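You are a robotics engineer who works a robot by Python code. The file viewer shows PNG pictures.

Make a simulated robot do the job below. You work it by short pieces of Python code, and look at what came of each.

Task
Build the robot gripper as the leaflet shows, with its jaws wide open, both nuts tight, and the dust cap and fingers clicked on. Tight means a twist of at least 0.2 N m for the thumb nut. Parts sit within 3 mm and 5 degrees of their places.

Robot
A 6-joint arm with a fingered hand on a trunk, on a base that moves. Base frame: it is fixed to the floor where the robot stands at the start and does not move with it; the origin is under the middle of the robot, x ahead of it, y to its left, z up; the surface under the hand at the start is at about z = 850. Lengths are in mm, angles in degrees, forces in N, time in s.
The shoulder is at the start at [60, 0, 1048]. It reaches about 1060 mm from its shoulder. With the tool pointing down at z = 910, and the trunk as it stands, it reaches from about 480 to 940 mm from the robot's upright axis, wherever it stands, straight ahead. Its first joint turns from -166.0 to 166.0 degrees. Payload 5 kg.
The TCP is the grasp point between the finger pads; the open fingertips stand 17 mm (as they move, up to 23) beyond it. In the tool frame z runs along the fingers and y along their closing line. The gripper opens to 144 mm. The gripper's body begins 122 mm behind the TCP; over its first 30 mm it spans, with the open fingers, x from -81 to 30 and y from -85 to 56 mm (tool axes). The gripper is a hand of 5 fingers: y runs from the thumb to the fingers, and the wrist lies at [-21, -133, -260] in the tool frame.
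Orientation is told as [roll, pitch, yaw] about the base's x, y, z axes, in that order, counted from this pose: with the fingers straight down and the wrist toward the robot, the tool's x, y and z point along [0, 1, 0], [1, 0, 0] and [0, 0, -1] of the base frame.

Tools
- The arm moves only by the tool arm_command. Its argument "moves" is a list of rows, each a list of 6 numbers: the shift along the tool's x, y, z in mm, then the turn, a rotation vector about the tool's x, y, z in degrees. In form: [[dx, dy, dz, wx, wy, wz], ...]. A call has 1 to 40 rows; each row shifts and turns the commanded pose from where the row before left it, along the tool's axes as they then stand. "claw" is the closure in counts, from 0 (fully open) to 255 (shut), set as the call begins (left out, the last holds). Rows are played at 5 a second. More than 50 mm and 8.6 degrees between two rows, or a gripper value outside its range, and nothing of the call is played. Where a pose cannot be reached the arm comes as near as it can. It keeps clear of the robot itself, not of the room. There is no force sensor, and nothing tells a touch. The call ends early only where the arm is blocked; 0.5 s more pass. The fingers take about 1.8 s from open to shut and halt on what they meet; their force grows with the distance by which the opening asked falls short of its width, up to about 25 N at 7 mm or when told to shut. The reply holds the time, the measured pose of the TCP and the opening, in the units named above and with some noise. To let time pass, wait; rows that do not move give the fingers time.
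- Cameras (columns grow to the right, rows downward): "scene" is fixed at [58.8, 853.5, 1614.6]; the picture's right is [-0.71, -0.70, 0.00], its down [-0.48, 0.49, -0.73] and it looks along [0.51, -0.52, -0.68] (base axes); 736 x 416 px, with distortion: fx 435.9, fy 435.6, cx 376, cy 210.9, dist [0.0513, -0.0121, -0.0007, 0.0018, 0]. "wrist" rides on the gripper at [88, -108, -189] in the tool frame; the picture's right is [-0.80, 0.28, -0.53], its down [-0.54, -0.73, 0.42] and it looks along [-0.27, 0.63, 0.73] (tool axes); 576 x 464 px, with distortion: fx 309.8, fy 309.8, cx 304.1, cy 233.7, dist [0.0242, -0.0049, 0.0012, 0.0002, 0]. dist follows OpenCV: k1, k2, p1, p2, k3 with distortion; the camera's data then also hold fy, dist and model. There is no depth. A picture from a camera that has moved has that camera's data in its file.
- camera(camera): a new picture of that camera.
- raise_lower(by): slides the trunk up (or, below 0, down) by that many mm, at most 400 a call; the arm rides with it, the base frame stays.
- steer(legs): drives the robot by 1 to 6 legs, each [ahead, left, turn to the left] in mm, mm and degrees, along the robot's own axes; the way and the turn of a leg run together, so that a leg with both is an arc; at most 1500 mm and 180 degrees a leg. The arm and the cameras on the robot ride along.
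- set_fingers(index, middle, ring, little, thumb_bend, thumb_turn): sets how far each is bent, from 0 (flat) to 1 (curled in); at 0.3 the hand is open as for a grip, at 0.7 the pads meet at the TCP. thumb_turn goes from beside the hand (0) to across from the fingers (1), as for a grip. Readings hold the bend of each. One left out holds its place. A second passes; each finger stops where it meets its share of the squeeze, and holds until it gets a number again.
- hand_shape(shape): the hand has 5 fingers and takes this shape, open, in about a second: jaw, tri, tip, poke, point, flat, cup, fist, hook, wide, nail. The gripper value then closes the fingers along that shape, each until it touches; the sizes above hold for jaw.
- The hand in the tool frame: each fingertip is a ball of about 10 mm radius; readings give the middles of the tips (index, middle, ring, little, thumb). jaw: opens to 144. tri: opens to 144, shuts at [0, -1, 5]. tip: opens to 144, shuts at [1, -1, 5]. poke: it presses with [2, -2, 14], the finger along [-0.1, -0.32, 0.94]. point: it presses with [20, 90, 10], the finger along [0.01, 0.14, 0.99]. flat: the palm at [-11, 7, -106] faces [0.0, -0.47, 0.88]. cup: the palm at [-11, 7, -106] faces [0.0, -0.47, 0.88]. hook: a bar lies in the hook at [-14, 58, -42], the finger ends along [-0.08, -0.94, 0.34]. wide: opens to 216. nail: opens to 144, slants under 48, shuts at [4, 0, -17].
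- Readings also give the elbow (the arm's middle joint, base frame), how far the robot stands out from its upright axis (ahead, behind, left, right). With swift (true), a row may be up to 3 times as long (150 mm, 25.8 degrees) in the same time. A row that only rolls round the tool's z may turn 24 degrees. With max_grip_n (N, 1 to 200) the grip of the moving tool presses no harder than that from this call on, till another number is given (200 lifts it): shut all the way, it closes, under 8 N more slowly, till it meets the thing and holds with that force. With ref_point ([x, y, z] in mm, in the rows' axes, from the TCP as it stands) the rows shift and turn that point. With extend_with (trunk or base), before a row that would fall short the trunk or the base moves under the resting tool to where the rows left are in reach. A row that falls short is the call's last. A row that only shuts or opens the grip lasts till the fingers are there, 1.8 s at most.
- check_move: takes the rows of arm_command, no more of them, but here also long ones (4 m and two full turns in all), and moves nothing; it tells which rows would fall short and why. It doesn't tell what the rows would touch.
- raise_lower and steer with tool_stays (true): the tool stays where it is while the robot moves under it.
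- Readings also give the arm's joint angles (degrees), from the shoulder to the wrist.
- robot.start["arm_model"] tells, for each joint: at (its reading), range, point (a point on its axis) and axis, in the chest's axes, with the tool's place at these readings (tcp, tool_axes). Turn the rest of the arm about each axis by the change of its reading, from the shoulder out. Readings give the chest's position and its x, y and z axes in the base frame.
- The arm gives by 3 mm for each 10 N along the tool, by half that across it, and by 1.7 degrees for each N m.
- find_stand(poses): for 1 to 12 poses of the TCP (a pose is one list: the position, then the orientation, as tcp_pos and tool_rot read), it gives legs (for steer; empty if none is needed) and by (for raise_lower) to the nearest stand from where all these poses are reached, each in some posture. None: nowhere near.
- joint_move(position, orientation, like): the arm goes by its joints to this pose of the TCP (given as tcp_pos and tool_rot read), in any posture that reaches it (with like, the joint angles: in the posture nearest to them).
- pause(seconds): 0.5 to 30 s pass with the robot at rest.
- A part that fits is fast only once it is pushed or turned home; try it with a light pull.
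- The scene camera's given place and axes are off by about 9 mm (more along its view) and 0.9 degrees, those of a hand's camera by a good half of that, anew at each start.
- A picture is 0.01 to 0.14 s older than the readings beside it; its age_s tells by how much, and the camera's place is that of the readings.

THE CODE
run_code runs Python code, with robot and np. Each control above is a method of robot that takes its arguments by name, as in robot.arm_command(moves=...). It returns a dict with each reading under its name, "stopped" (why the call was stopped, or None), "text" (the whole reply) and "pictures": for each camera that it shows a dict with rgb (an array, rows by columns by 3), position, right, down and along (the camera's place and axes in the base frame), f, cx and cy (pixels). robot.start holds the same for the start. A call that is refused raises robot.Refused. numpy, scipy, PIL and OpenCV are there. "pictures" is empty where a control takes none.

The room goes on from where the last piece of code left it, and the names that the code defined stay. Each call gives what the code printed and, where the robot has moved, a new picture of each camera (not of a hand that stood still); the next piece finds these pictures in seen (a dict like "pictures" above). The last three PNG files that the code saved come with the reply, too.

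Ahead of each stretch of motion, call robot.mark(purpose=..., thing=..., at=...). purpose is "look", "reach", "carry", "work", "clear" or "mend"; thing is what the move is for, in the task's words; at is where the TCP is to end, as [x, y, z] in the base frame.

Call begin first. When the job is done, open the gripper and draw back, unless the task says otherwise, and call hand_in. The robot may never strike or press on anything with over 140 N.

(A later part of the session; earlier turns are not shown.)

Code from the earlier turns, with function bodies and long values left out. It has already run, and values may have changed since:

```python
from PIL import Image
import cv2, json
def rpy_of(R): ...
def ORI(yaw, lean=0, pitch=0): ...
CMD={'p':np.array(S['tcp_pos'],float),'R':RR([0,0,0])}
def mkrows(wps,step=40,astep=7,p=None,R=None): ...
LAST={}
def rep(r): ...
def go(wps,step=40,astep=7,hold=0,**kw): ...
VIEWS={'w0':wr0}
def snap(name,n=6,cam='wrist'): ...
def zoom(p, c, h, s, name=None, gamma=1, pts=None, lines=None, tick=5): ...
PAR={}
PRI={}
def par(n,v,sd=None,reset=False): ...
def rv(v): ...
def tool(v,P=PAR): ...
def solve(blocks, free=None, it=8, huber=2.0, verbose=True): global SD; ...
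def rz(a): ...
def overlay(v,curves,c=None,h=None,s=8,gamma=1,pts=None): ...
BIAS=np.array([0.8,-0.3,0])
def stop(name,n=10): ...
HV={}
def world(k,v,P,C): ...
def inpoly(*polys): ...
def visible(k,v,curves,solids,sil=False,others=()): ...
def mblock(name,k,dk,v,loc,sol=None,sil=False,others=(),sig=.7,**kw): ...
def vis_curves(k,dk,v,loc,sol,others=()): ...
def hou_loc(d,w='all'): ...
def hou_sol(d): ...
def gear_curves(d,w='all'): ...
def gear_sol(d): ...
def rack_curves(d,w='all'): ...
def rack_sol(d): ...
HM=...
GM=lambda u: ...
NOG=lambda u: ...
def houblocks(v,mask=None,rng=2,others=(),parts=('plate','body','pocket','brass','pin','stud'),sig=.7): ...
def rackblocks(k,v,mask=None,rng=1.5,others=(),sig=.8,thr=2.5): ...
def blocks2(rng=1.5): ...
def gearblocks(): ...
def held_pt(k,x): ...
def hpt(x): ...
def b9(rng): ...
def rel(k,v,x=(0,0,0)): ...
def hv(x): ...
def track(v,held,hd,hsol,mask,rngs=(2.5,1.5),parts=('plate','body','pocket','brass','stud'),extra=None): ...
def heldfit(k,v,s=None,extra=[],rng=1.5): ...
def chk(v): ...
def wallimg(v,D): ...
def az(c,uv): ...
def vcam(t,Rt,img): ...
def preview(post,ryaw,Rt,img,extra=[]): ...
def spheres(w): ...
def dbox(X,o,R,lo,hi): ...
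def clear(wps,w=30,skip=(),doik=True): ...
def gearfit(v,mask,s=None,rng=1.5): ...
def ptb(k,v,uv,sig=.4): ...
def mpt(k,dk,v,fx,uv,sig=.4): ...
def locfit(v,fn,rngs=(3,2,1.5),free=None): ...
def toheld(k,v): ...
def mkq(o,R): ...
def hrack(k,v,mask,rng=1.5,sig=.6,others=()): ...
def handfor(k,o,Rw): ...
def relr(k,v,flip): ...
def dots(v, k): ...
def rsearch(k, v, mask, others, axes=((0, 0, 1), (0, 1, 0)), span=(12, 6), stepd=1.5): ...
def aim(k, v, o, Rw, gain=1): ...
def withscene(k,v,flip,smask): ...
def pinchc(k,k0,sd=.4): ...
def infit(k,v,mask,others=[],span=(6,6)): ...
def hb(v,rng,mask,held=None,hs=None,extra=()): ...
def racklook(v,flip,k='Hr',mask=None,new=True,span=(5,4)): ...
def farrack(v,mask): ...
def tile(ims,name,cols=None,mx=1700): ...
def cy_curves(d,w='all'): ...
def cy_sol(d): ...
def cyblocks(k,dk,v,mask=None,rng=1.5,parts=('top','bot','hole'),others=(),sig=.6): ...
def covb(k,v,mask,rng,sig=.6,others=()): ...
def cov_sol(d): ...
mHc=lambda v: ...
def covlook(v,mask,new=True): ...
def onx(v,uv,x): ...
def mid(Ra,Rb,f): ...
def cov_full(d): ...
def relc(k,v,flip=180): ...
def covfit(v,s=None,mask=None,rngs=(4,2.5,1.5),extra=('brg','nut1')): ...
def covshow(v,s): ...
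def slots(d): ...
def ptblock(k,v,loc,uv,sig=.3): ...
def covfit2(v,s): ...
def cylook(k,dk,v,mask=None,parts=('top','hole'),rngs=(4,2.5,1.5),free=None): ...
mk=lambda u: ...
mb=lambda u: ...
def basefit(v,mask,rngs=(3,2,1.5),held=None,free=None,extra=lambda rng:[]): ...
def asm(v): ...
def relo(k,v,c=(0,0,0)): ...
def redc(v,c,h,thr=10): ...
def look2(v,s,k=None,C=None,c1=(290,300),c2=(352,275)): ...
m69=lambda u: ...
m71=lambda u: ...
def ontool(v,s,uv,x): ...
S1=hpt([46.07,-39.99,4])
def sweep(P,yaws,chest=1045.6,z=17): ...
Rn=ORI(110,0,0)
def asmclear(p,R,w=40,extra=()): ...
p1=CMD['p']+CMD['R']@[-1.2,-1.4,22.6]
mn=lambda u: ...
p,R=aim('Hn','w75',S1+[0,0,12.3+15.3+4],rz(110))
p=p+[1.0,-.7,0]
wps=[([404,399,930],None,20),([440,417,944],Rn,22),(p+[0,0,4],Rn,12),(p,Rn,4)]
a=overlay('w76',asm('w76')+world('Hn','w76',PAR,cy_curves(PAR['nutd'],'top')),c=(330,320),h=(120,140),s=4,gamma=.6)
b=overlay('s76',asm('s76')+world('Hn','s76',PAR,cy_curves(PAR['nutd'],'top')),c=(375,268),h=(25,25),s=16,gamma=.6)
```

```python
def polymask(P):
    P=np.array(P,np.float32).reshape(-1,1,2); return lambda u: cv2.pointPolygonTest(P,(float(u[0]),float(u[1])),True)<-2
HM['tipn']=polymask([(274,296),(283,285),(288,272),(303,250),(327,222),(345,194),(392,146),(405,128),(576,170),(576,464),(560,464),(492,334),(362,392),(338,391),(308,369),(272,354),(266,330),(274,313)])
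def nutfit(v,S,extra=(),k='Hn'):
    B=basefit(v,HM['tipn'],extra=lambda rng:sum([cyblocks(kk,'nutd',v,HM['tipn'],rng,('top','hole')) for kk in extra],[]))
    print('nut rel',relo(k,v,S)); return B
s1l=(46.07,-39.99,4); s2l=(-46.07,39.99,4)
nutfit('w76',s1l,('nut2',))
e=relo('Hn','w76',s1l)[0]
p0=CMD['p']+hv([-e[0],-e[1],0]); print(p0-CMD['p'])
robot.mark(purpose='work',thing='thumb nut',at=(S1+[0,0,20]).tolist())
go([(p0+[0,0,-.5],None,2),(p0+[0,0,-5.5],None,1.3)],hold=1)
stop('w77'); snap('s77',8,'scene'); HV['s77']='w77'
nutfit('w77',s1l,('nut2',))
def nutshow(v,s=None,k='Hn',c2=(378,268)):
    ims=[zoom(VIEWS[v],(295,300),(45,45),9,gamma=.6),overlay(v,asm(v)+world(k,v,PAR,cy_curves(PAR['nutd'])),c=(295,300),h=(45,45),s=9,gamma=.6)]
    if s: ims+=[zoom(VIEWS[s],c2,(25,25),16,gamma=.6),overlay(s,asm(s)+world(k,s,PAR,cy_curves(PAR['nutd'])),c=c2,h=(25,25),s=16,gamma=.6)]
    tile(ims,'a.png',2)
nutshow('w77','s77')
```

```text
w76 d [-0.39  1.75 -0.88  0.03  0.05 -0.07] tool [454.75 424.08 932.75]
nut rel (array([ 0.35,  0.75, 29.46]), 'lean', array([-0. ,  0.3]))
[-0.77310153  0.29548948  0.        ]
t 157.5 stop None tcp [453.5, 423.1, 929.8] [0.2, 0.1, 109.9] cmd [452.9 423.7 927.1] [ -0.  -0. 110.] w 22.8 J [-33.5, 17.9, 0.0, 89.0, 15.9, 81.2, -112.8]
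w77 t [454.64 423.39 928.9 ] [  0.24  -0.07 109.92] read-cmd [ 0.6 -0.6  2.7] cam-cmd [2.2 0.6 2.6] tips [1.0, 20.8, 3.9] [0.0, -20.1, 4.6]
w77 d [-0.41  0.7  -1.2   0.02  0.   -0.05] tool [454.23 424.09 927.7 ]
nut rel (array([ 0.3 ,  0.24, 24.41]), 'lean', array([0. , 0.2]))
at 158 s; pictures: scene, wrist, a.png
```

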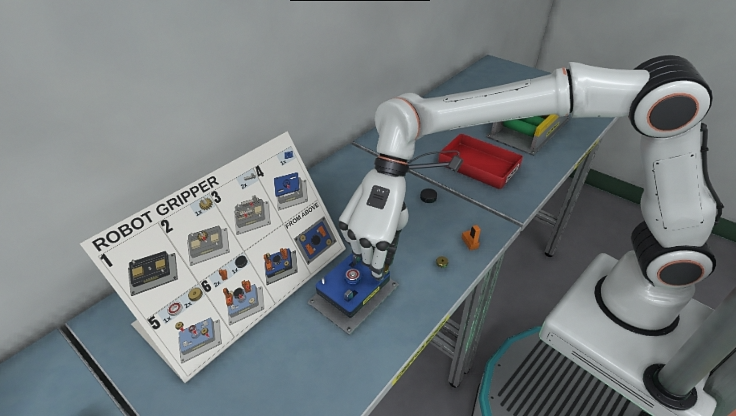

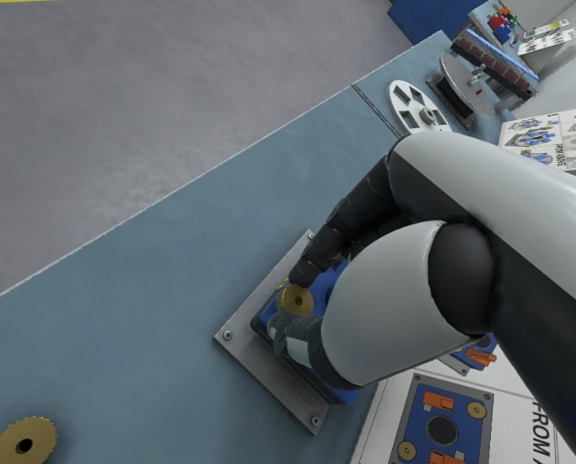

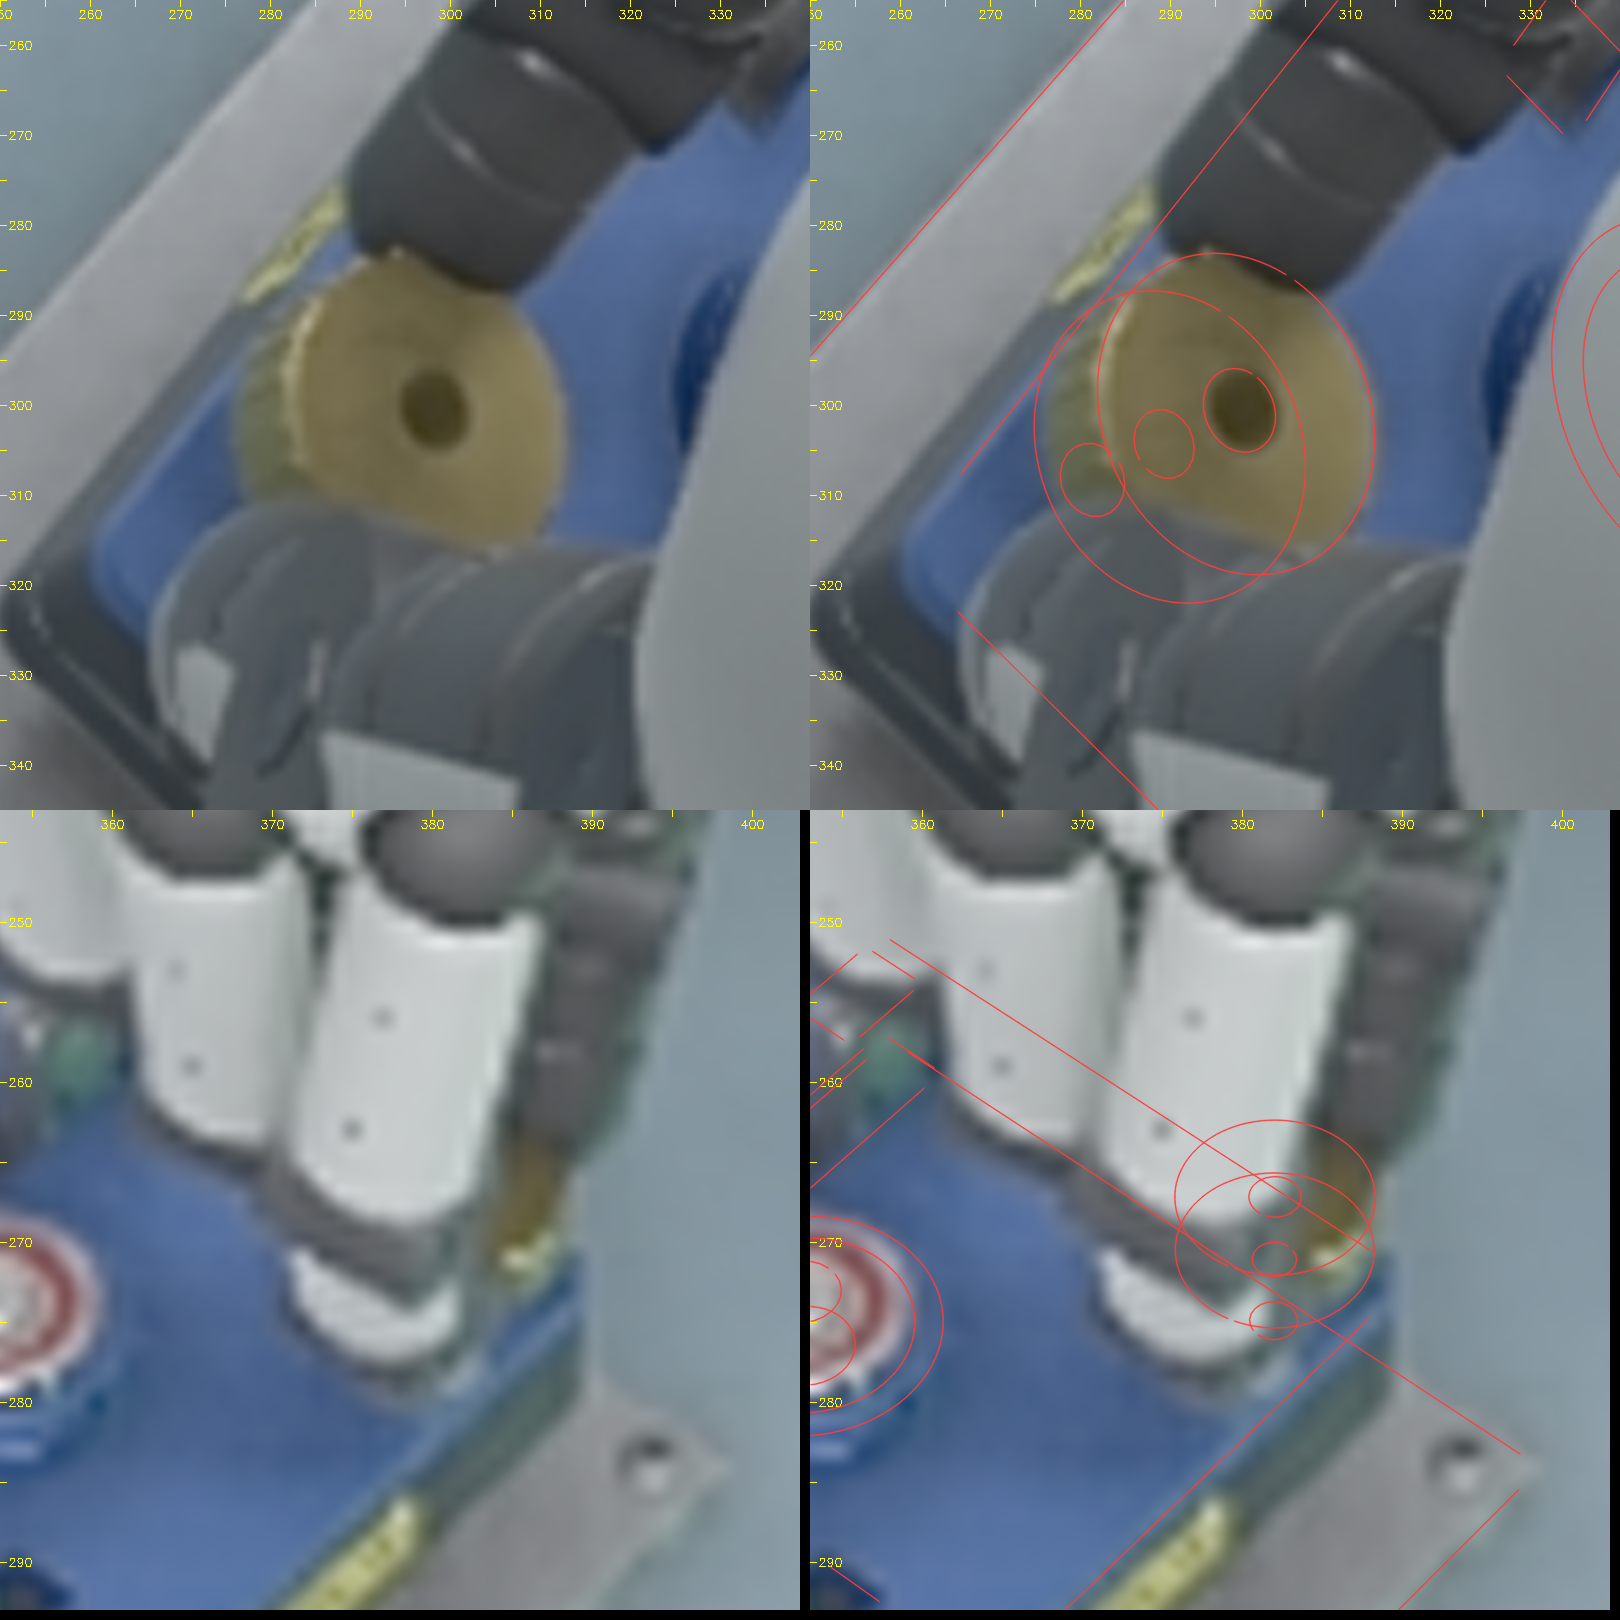

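```python
go([(CMD['p']+hv([-.2,-.15,-4.0]),None,1.0)],hold=1)
stop('w78')
nutfit('w78',s1l,('nut2',))
nutshow('w78')
```

```text
t 158.8 stop None tcp [453.6, 424.6, 925.3] [0.3, 0.0, 109.9] cmd [452.7 423.9 923.1] [ -0.  -0. 110.] w 22.7 J [-33.5, 18.1, 0.0, 89.3, 16.2, 80.8, -113.0]
w78 t [454.57 423.76 924.73] [  0.27  -0.19 109.92] read-cmd [0.9 0.7 2.2] cam-cmd [ 2.2 -0.2  2.6] tips [1.0, 20.8, 3.9] [0.4, -20.1, 3.8]
w78 d [-0.18  0.19 -1.09  0.01 -0.01 -0.04] tool [454.39 423.95 923.63]
nut rel (array([ 0.45,  0.38, 20.35]), 'lean', array([0.1, 0.3]))
at 159 s; pictures: scene, wrist, a.png
```

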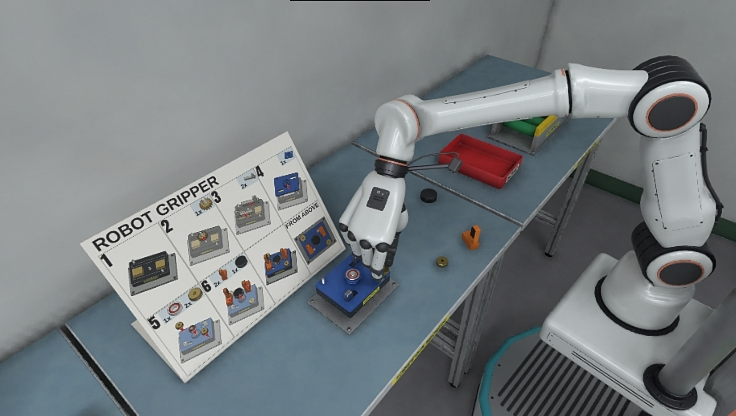

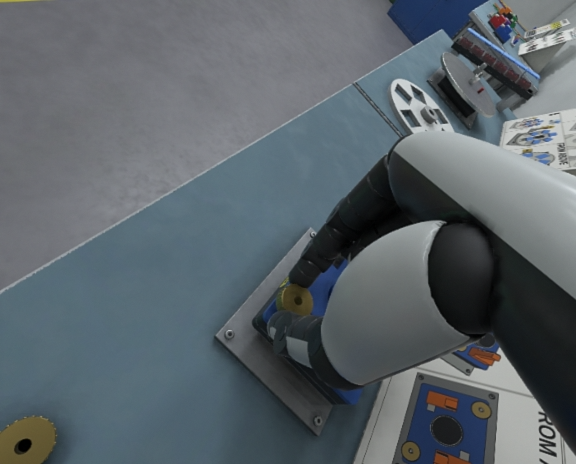

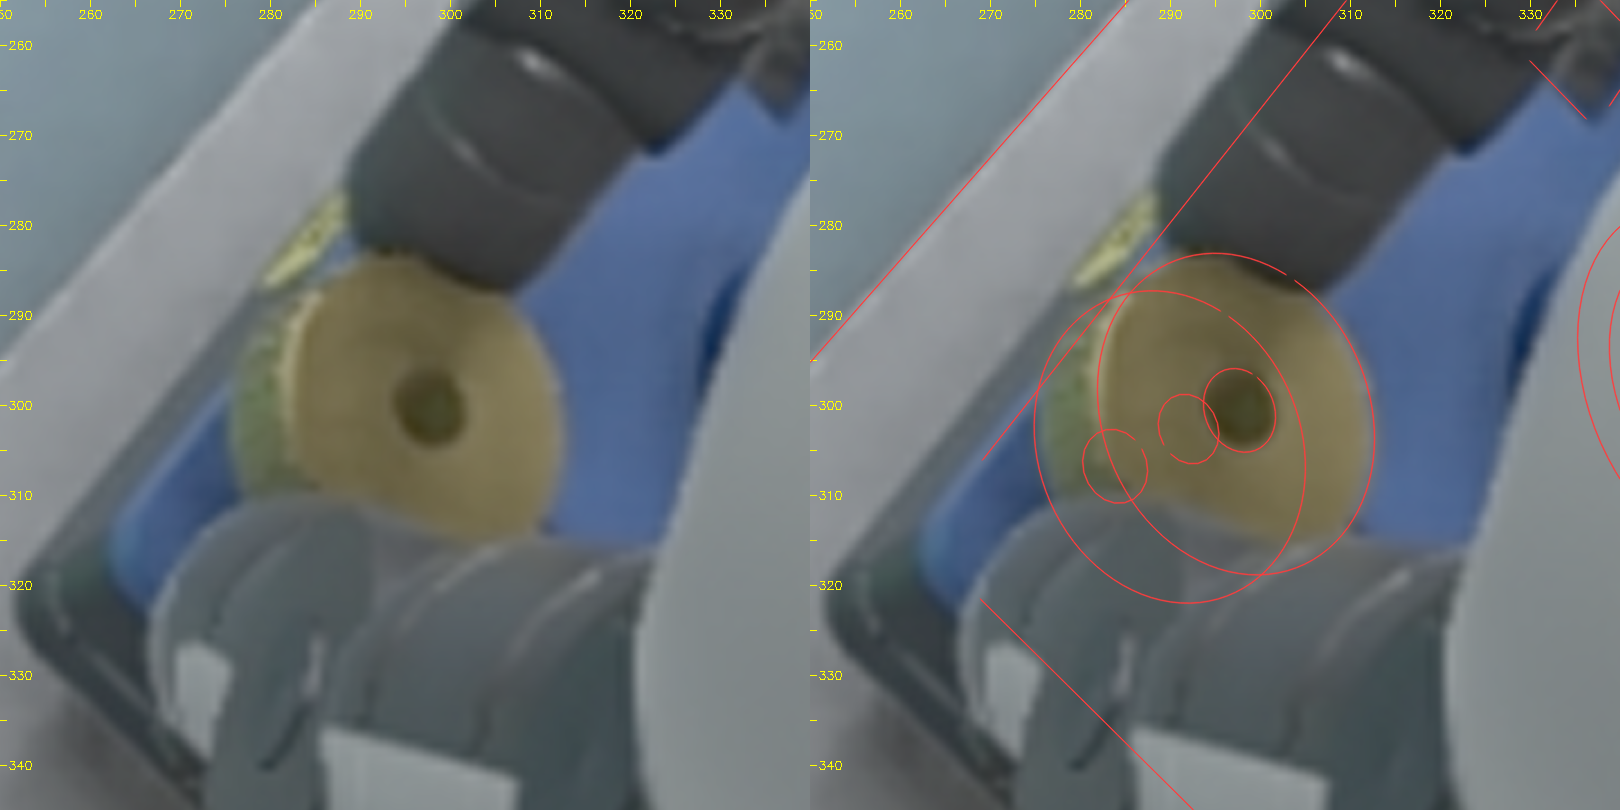

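```python
go([(CMD['p']+hv([-.2,-.1,-3.5]),None,0.9)],hold=1)
stop('w79')
nutfit('w79',s1l,('nut2',))
nutshow('w79')
```

```text
t 159.9 stop None tcp [452.7, 422.8, 924.4] [0.1, 0.0, 109.9] cmd [452.6 424.1 919.6] [ -0.  -0. 110.] w 22.5 J [-33.5, 17.9, 0.0, 89.7, 16.4, 80.3, -113.0]
w79 t [453.57 423.11 922.94] [  0.04  -0.2  109.87] read-cmd [ 0.1 -1.3  4.8] cam-cmd [ 0.4 -0.7  5.2] tips [1.0, 20.8, 3.9] [-0.6, -20.3, 3.9]
w79 d [-0.12  0.75 -0.35  0.01 -0.   -0.04] tool [453.46 423.85 922.59]
nut rel (array([ 0.48, -0.56, 19.31]), 'lean', array([0.2, 0.1]))
at 160 s; pictures: scene, wrist, a.png
```

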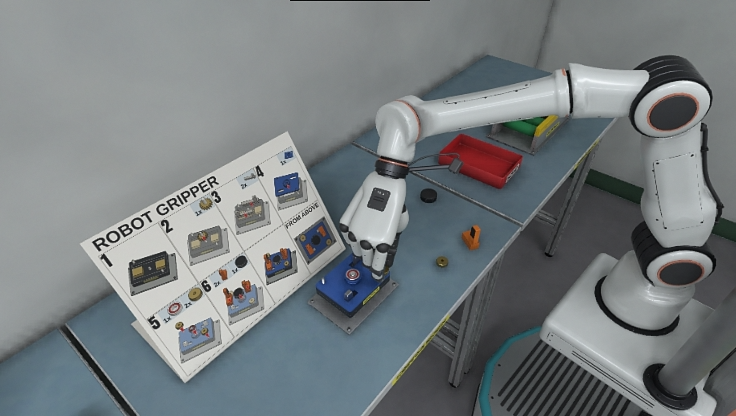

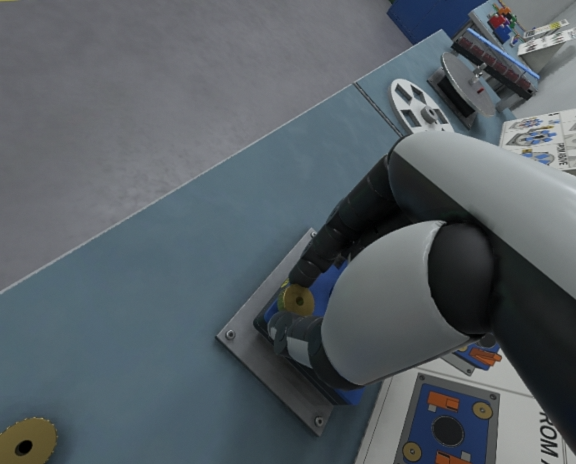

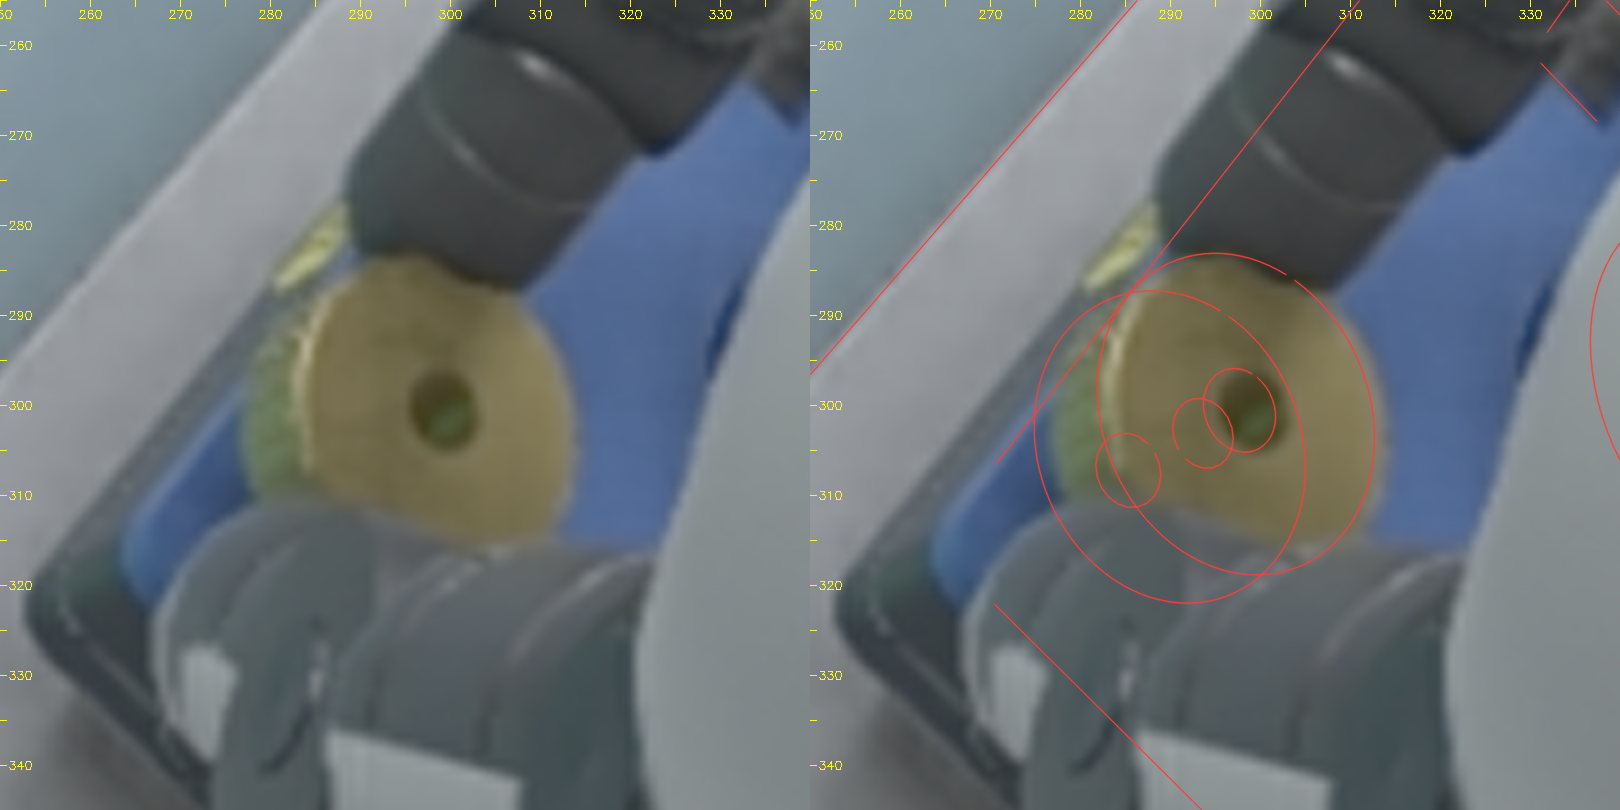

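```python
for v in VIEWS:
    if v[0]=='w' and 'cmd' in VIEWS[v]:
        t,Rt=tool(v); pc=VIEWS[v]['cmd'][0]
        if np.linalg.norm(t[:2]-[490,470])<200: print(v,rpy_of(Rt).round(0),t.round(0),'fit-cmd',(t-pc).round(1),'fit-read',(t-VIEWS[v]['read']['tcp_pos']).round(1),'sd',np.linalg.norm(PAR.get('d_'+v,np.zeros(6))[:3]).round(1))
print(BIAS)
```

```text
w8 [-0. -0. 35.] [537. 424. 985.] fit-cmd [ 1.6 -1.5  0.2] fit-read [ 1.7 -1.6 -0.8] sd 0.7
w9 [ 0.  0. 31.] [494. 474. 938.] fit-cmd [ 1.6  0.3 -1.9] fit-read [ 2.5 -0.4 -0.8] sd 1.7
w10 [ 0.  0. 31.] [494. 473. 931.] fit-cmd [ 2.2  0.  -1.2] fit-read [ 2.2 -1.  -1.7] sd 1.8
w11 [ 0. -0. 31.] [492. 473. 929.] fit-cmd [ 0.8 -0.1  4.3] fit-read [ 2.2 -0.9 -1.5] sd 1.0
w12 [ 0.  0. 31.] [494. 471. 929.] fit-cmd [ 0.6 -0.9  2. ] fit-read [ 2.5 -0.3 -0.4] sd 0.9
w13 [-0.  0. 31.] [495. 472. 926.] fit-cmd [ 1.3 -0.7  1.8] fit-read [ 2.2 -1.  -0.2] sd 0.6
w14 [ 0. -0. 31.] [495. 472. 917.] fit-cmd [ 1.8 -0.4  1.8] fit-read [ 2.8 -1.1 -1.6] sd 1.0
w15 [ 0.  0. 31.] [494. 472. 948.] fit-cmd [ 1.6 -0.4  0.5] fit-read [ 1.7 -1.  -0.5] sd 0.4
w21 [-32.  -9.  88.] [522. 433. 953.] fit-cmd [ 1.2 -1.6  3.5] fit-read [ 2.7 -0.6 -1.8] sd 1.1
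w22 [-35.  -0. 102.] [520. 437. 943.] fit-cmd [1.  0.6 2.3] fit-read [ 1.9 -1.5 -0.1] sd 0.9
w23 [-33.  -5.  96.] [521. 433. 936.] fit-cmd [ 1.2 -0.2  2.2] fit-read [2.7 0.1 0.8] sd 1.2
w24 [-33.  -3.  97.] [519. 434. 932.] fit-cmd [1.  0.3 2.6] fit-read [ 2.2 -0.2  0.3] sd 1.2
w25 [-34.  -3.  97.] [517. 433. 927.] fit-cmd [-0.5 -0.3  2.1] fit-read [ 1.4 -0.5 -0.3] sd 1.3
w26 [-33.  -3.  97.] [518. 433. 921.] fit-cmd [-0.2  0.2  3.3] fit-read [ 2.6 -0.8  1.4] sd 1.6
w27 [-34.  -3.  97.] [519. 433. 953.] fit-cmd [ 0.8 -0.   4. ] fit-read [ 3.5 -0.5  0.6] sd 1.7
w32 [ 18.  -2. -89.] [461. 511. 950.] fit-cmd [ 1.2 -0.1  2. ] fit-read [ 0.5 -0.9  0.5] sd 1.0
w33 [ 18.  -2. -89.] [460. 512. 936.] fit-cmd [ 0.1 -1.   2.2] fit-read [ 0.5 -1.5 -0.2] sd 1.2
w34 [ 18.  -2. -88.] [458. 512. 931.] fit-cmd [-1.2 -1.6  4.1] fit-read [ 1.4 -1.8 -0.1] sd 1.9
w35 [ 18.  -2. -88.] [460. 511. 930.] fit-cmd [-1.1 -1.4  4.2] fit-read [ 0.3 -1.4  0.6] sd 2.2
w36 [ 18.  -2. -88.] [460. 511. 928.] fit-cmd [-0.8 -1.6  5.7] fit-read [ 1.  -2.3 -0.4] sd 2.6
w37 [ 18.  -2. -88.] [460. 509. 928.] fit-cmd [-0.9 -1.4  5.4] fit-read [ 1.4 -1.5  0.4] sd 2.6
w38 [ 18.  -2. -88.] [461. 506. 924.] fit-cmd [-0.7 -1.7  1.7] fit-read [ 0.4 -2.3 -0.4] sd 1.9
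w39 [ 18.  -2. -88.] [460. 511. 921.] fit-cmd [-1.2 -1.2  2.3] fit-read [ 0.3 -1.4 -1.5] sd 1.5
w40 [ 18.  -2. -88.] [460. 512. 921.] fit-cmd [-0.9 -1.9  2.1] fit-read [ 0.7 -2.2 -1.3] sd 1.4
w41 [ 18.  -2. -88.] [462. 512. 958.] fit-cmd [ 0.7 -2.1  2.6] fit-read [-0.5 -1.2 -0.2] sd 1.6
w58 [ 1.  8. 54.] [496. 471. 935.] fit-cmd [ 2.1 -2.7  1.2] fit-read [ 1.7  0.  -1.6] sd 1.2
w59 [ 4.  7. 54.] [495. 475. 924.] fit-cmd [ 2.6 -1.7  1.4] fit-read [ 2.7 -0.7 -2.2] sd 0.9
w60 [ 4.  7. 54.] [494. 474. 916.] fit-cmd [ 1.8 -1.9  1.3] fit-read [ 1.9  0.7 -1. ] sd 0.8
w61 [ 4.  7. 54.] [494. 475. 908.] fit-cmd [ 1.5 -1.   0.9] fit-read [ 0.9 -0.2 -3.1] sd 1.0
w62 [ 4.  6. 54.] [495. 475. 900.] fit-cmd [ 1.7 -0.8  4.9] fit-read [ 2.9 -0.9 -2. ] sd 1.0
w63 [ 0.  3. 54.] [426. 627. 868.] fit-cmd [2.2 0.6 2.4] fit-read [2.2 0.1 0.2] sd 1.2
w64 [ 0.  3. 54.] [424. 626. 846.] fit-cmd [1.6 1.1 3.3] fit-read [ 2.3 -0.9 -1.1] sd 0.9
w65 [ 0.  3. 54.] [423. 624. 868.] fit-cmd [ 0.8 -0.4  1.2] fit-read [ 1.2 -1.2 -0.9] sd 0.0
w66 [ 1.  5. 54.] [494. 474. 921.] fit-cmd [0.4 0.1 1.8] fit-read [ 2.7  0.7 -1.8] sd 1.0
w67 [ 1.  5. 54.] [496. 475. 911.] fit-cmd [1.2 0.8 0.7] fit-read [ 1.   0.4 -2.5] sd 1.5
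w68 [ 1.  5. 54.] [497. 475. 908.] fit-cmd [2.6 1.2 4. ] fit-read [ 3.8 -0.5 -2.7] sd 1.9
w69 [ 1.  5. 54.] [495. 473. 921.] fit-cmd [1.2 0.1 0.5] fit-read [ 1.2 -0.  -1.7] sd 1.1
w70 [ 1.  5. 54.] [502. 470. 915.] fit-cmd [1.8 0.8 0.7] fit-read [ 2.8  0.9 -1.6] sd 1.8
w71 [ 1.  5. 54.] [499. 455. 911.] fit-cmd [ 1.9 -0.5  0.4] fit-read [ 3.6  0.  -1.8] sd 1.8
w72 [ -0.  -0. 110.] [390. 394. 991.] fit-cmd [-0.3  0.7  3.1] fit-read [ 0.8  1.9 -0.8] sd 1.5
w73 [  0.  -0. 110.] [391. 394. 890.] fit-cmd [-0.1  0.6  2.1] fit-read [ 1.5  1.2 -2.6] sd 1.5
w74 [  0.  -0. 110.] [391. 393. 866.] fit-cmd [-1.3  0.1  1. ] fit-read [ 0.9  1.5 -2.1] sd 2.1
w75 [  0.  -0. 110.] [394. 393. 892.] fit-cmd [1.3 0.3 2.2] fit-read [ 2.  -0.8 -1.5] sd 0.0
w76 [  0.  -0. 110.] [455. 424. 933.] fit-cmd [1.1 0.7 0.1] fit-read [ 1.5  2.3 -1.8] sd 2.0
w77 [  0.  -0. 110.] [454. 424. 928.] fit-cmd [1.3 0.4 0.6] fit-read [ 0.7  1.  -2.1] sd 1.5
w78 [  0.  -0. 110.] [454. 424. 924.] fit-cmd [1.7 0.1 0.5] fit-read [ 0.8 -0.6 -1.7] sd 1.1
w79 [  0.  -0. 110.] [453. 424. 923.] fit-cmd [ 0.8 -0.2  3. ] fit-read [ 0.8  1.1 -1.8] sd 0.8
[ 0.8 -0.3  0. ]
at 160 s; pictures: none, as the robot has not moved
```

```python
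def offs(y): return np.array([np.interp(y,[-88,50,110],[0,1.6,1.3]),np.interp(y,[-88,50,110],[-1.3,-.3,.4]),0])
def arc(S,y0,y1,z0,z1,ref=(0.3,-0.3),da=7.):
    n=int(np.ceil(abs(y1-y0)/da)); W=[]
    for i in range(1,n+1):
        y=y0+(y1-y0)*i/n; R=ORI(y); W.append((np.r_[S[:2],z0+(z1-z0)*i/n]-R@np.r_[ref,0]-offs(y),R))
    return W
W=arc(S1,110,-70,CMD['p'][2],CMD['p'][2]-.3,ref=(-1.2,-0.4)); print(CMD['p'],W[0][0],W[-1][0])
print(robot.check_move(moves=mkrows(W,40,8)[0])['text'][:100])
clear(W,25)
go(W,40,8,hold=1,max_grip_n=15)
stop('w80'); snap('s80',8,'scene'); HV['s80']='w80'
nutfit('w80',s1l)
nutshow('w80','s80')
```

```text
[452.62576371 424.0731604  919.63009413] [452.64835097 424.20712889 919.61855567] [456.29809411 425.61235593 919.33009413]
every row is in reach
fingertips at the last pose, as now bent (base frame): [[464.0, 405.0, 918.0],
{'leaf': (103, 8, [453.0, 425.0, 920.0]), 'fA': (91, 8, [453.0, 426.0, 920.0]), 'fB': (147, 8, [456.0, 426.0, 919.0]), 'hou': (1, 3, [456.0, 426.0, 919.0]), 'wall': (338, 18, [453.0, 424.0, 920.0]), 'table': (49, 3, [454.0, 426.0, 919.0])} ikerr 0.0
qmin [ -61.    8.    0.   76.  -65.   20. -115.] qmax [-34.  37.   0. 118.  34. 112.  98.] maxstep [ 1.  1.  0.  2.  9.  3. 12.]
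t 165.6 stop None tcp [455.6, 425.8, 924.6] [0.0, 0.0, -70.1] cmd [456.3 425.6 919.3] [  0.   0. -70.] w 20.8 J [-58.6, 32.7, 0.0, 68.1, -74.9, 128.7, 82.2]
w80 t [456.94 425.09 922.64] [ -0.07  -0.14 -70.2 ] read-cmd [-0.7  0.2  5.3] cam-cmd [ 0.2 -0.9  4.6] tips [1.0, 20.0, 4.9] [0.5, -20.5, 4.1]
w80 d [ 0.17 -0.95 -0.18 -0.03  0.14  0.03] tool [457.11 424.14 922.45]
nut rel (array([ 0.34,  0.58, 19.18]), 'lean', array([-0.2,  0.2]))
at 166 s; pictures: scene, wrist, a.png
```

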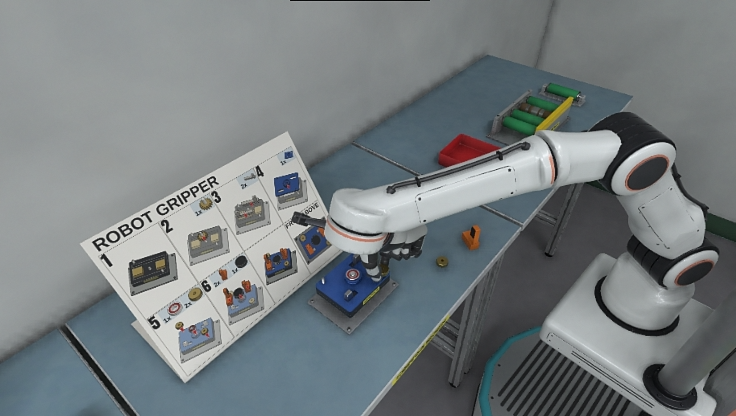

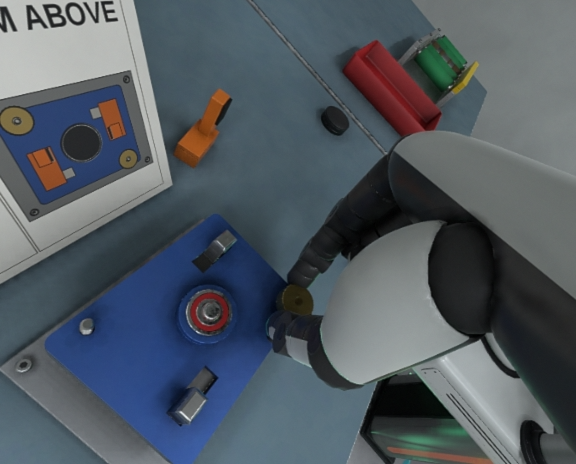

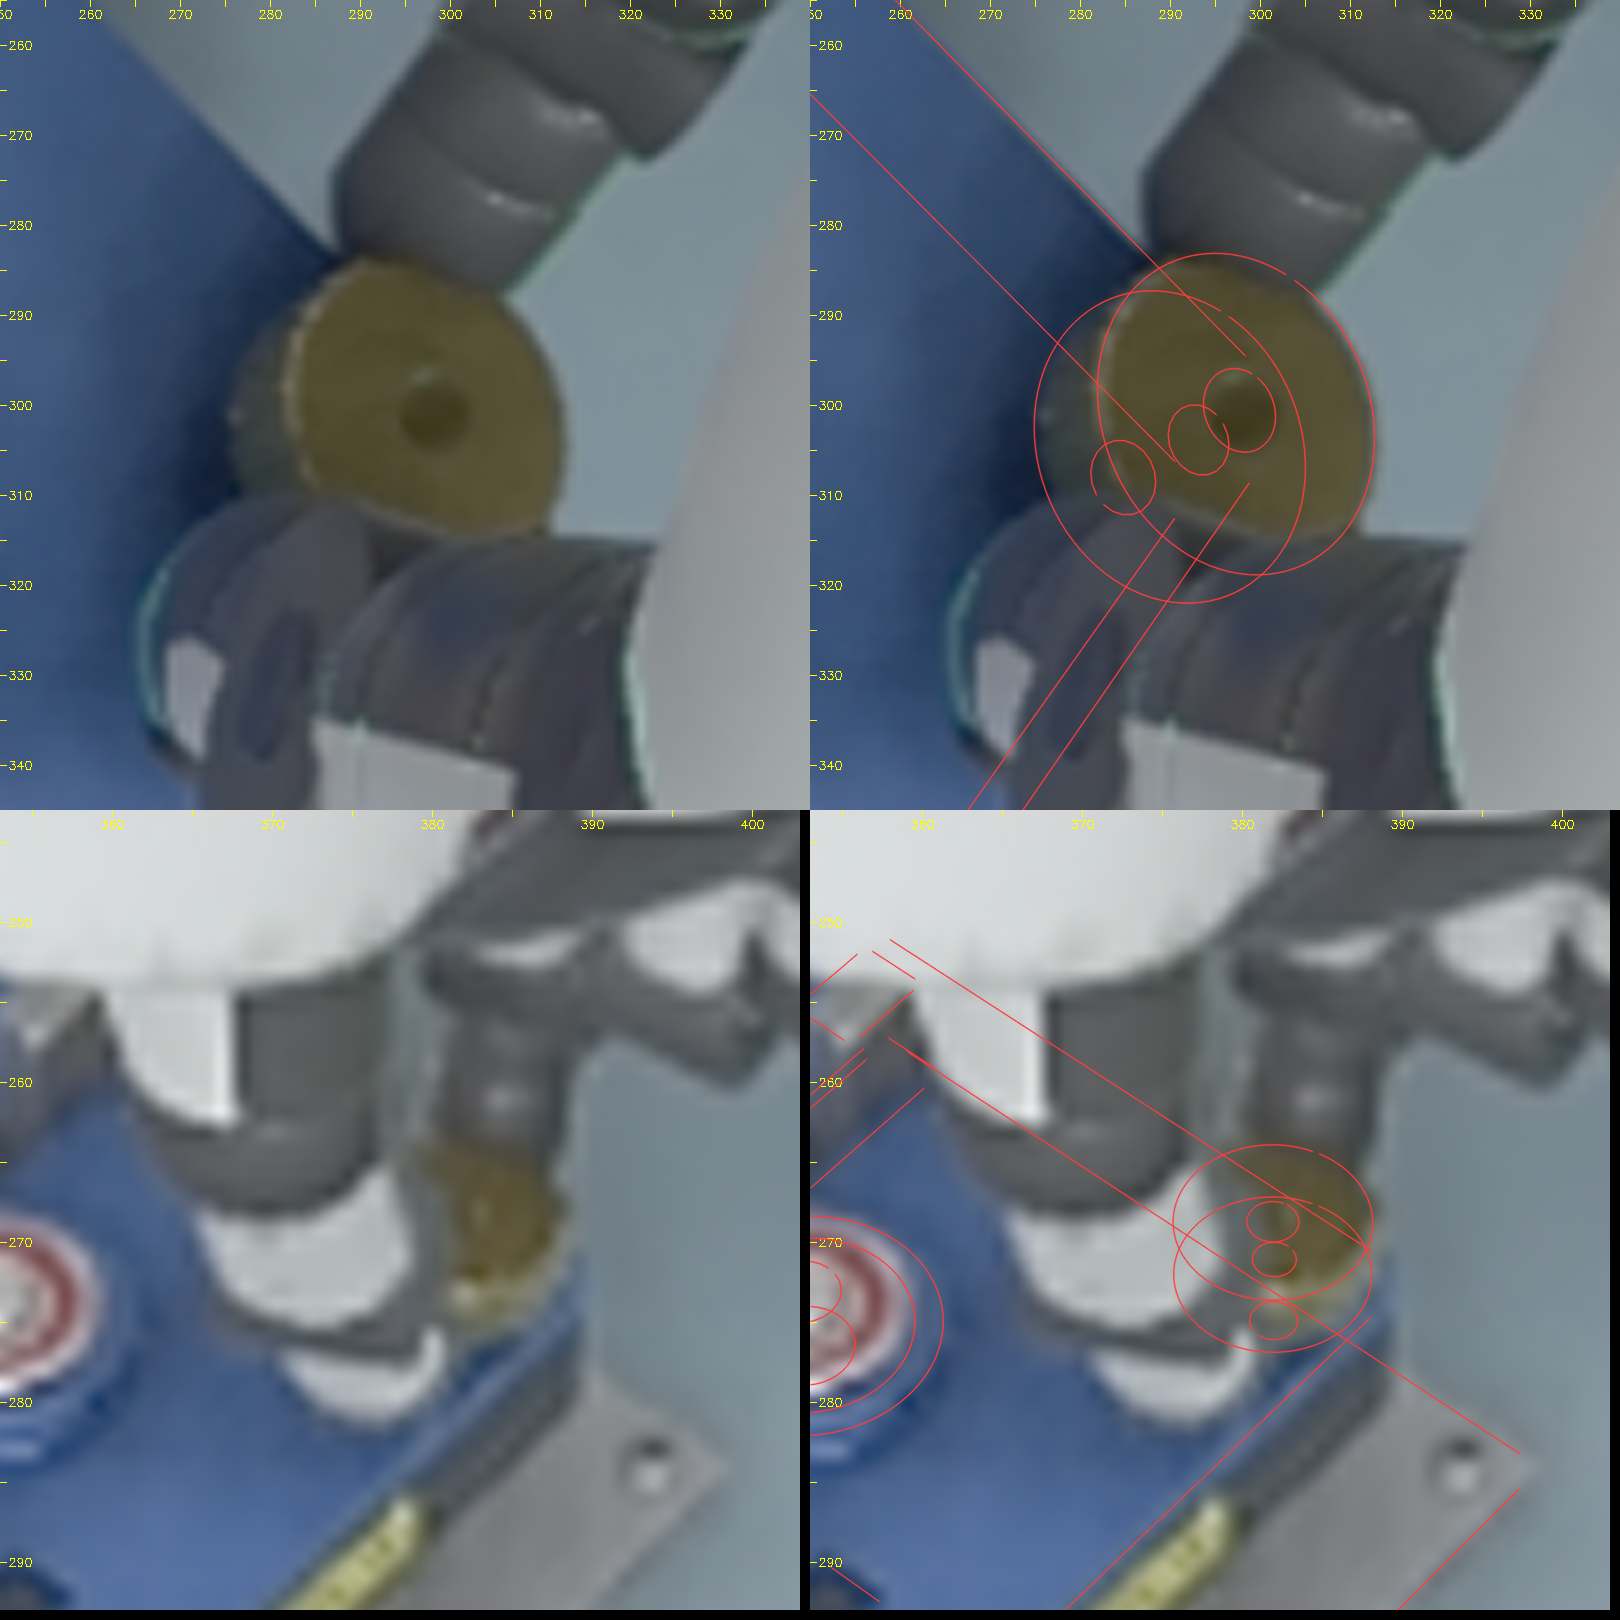

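```python
mn2=lambda u:u[1]<309 and not(u[1]<289 and 290<u[0]<310)
def nuth(v,S,h0=19,mask=mn2,s=None,k='nS',sdxy=.15):
    par(k,np.r_[S[:2],S[2]+h0,0,0,0],[sdxy,sdxy,5,.01,.3,.3],reset=True)
    for rng in (2.5,1.5,1.2):
        B=[mblock('nt',k,'nutd',v,lambda d:cy_curves(d,'top'),cy_sol,rng=rng,mask=mask,thr=2,sig=.6,mode='yel',sil=True),mblock('nh',k,'nutd',v,lambda d:cy_curves(d,'hole'),None,rng=rng,mask=mask,thr=1.5,sig=.4)]
        solve(B,free=[k],it=4,verbose=False)
    print(v,'nut top over plate',relo(k,v,np.r_[rz(-PAR['hou'][3])@(S-PAR['hou'][:3])])[0],'in tool',(tool(v)[1].T@(PAR[k][:3]-tool(v)[0])).round(2))
for v,h in(('w78',20),('w79',19.5),('w80',19)): nuth(v,S1,h)
print(VIEWS['w80']['read']['bend'],VIEWS['w79']['read']['bend'])
a=overlay('w80',asm('w80'),c=(170,335),h=(170,130),s=4,gamma=.6); Image.fromarray(a).save('a.png')
```

```text
w78 nut top over plate [ 0.08  0.26 20.14] in tool [-1.18 -0.01  0.11]
w79 nut top over plate [ 0.05  0.18 19.98] in tool [-2.02 -0.18 -0.77]
w80 nut top over plate [ 0.16  0.33 19.44] in tool [-1.4  -0.64 -0.37]
[0.64, 1.0, 1.0, 1.0, 0.65, 1.0] [0.64, 1.0, 1.0, 1.0, 0.64, 1.0]
at 166 s; pictures: a.png
```

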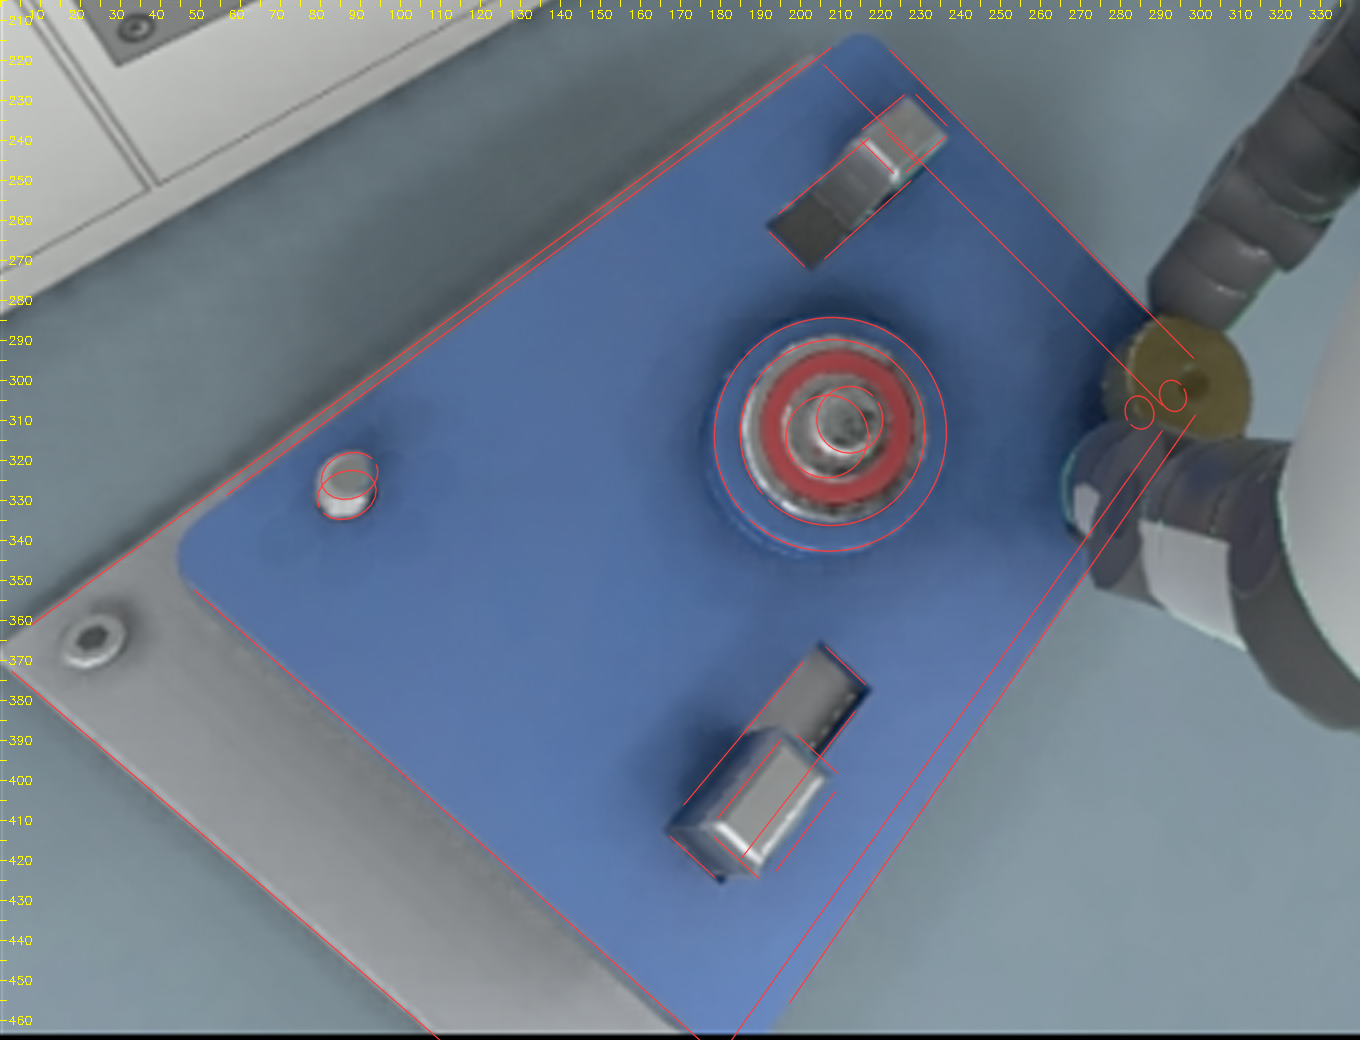

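```python
def offs(y): return np.array([np.interp(y,[-88,50,110],[0.4,1.6,1.3]),np.interp(y,[-88,50,110],[-1.4,-.3,.4]),np.interp(y,[-88,50,110],[2.3,.8,.6])])
def cpose(S,y,z,ref=(0.3,-0.3)):
    R=ORI(y); return np.r_[S[:2],z]-R@np.r_[ref,0]-offs(y),R
def rawgo(rows,**kw):
    p,R=CMD['p'].copy(),CMD['R'].copy()
    for r_ in rows: p=p+R@np.array(r_[:3]); R=R@rv(r_[3:])
    r=robot.arm_command(moves=rows,**kw); CMD['p']=p; CMD['R']=R; rep(r)
    if r['stopped']: print(r['text'])
    return r
def back(S,y1,z,claw=192,da=14.):
    y0=rpy_of(CMD['R'])[2]; p1,R1=cpose(S,y1,z); pm=(cpose(S,(y0+y1)/2,z)[0]); n=int(np.ceil((y1-y0)/da))
    rows=[[0.]*6]+[list(map(float,np.r_[CMD['R'].T@(pm-CMD['p']),0,0,0]))]+[[0,0,0,0,0,-float(y1-y0)/n]]*n+[list(map(float,np.r_[R1.T@(p1-pm),0,0,0]))]
    return rawgo(rows,claw=claw)
def stroke(S,y1,z0,z1,grip=15,da=8.,ref=(0.3,-0.3),hold=4):
    y0=rpy_of(CMD['R'])[2]; W=arc(S,y0,y1,z0,z1,ref=ref,da=da); rows,p,R=mkrows(W,40,8.5)
    return rawgo([[0.]*6]*hold+rows,claw=255,max_grip_n=grip)
back(S1,115,922.0)
stop('w81'); nutfit('w81',s1l,('nut2',)); nuth('w81',S1,19,mask=lambda u:u[1]<314)
nutshow('w81',k='nS')
```

```text
t 170.4 stop None tcp [452.4, 423.4, 924.5] [0.2, 0.0, 115.1] cmd [454.1 424.4 921.4] [ -0.  -0. 115.] w 36.3 J [-33.5, 20.1, 0.0, 86.6, 14.1, 85.4, -118.5]
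w81 t [454.6  423.49 923.32] [  0.08  -0.09 115.22] read-cmd [-1.7 -1.   3.1] cam-cmd [ 0.8 -0.8  2.6] tips [0.4, 27.8, 6.0] [0.5, -28.9, 4.2]
w81 d [-0.92  0.67 -0.47  0.01 -0.   -0.06] tool [453.69 424.16 922.85]
nut rel (array([ 0.08, -0.31, 19.56]), 'lean', array([0.1, 0.1]))
w81 nut top over plate [-0.01  0.11 19.13] in tool [-1.62 -0.47  0.33]
at 170 s; pictures: scene, wrist, a.png
```

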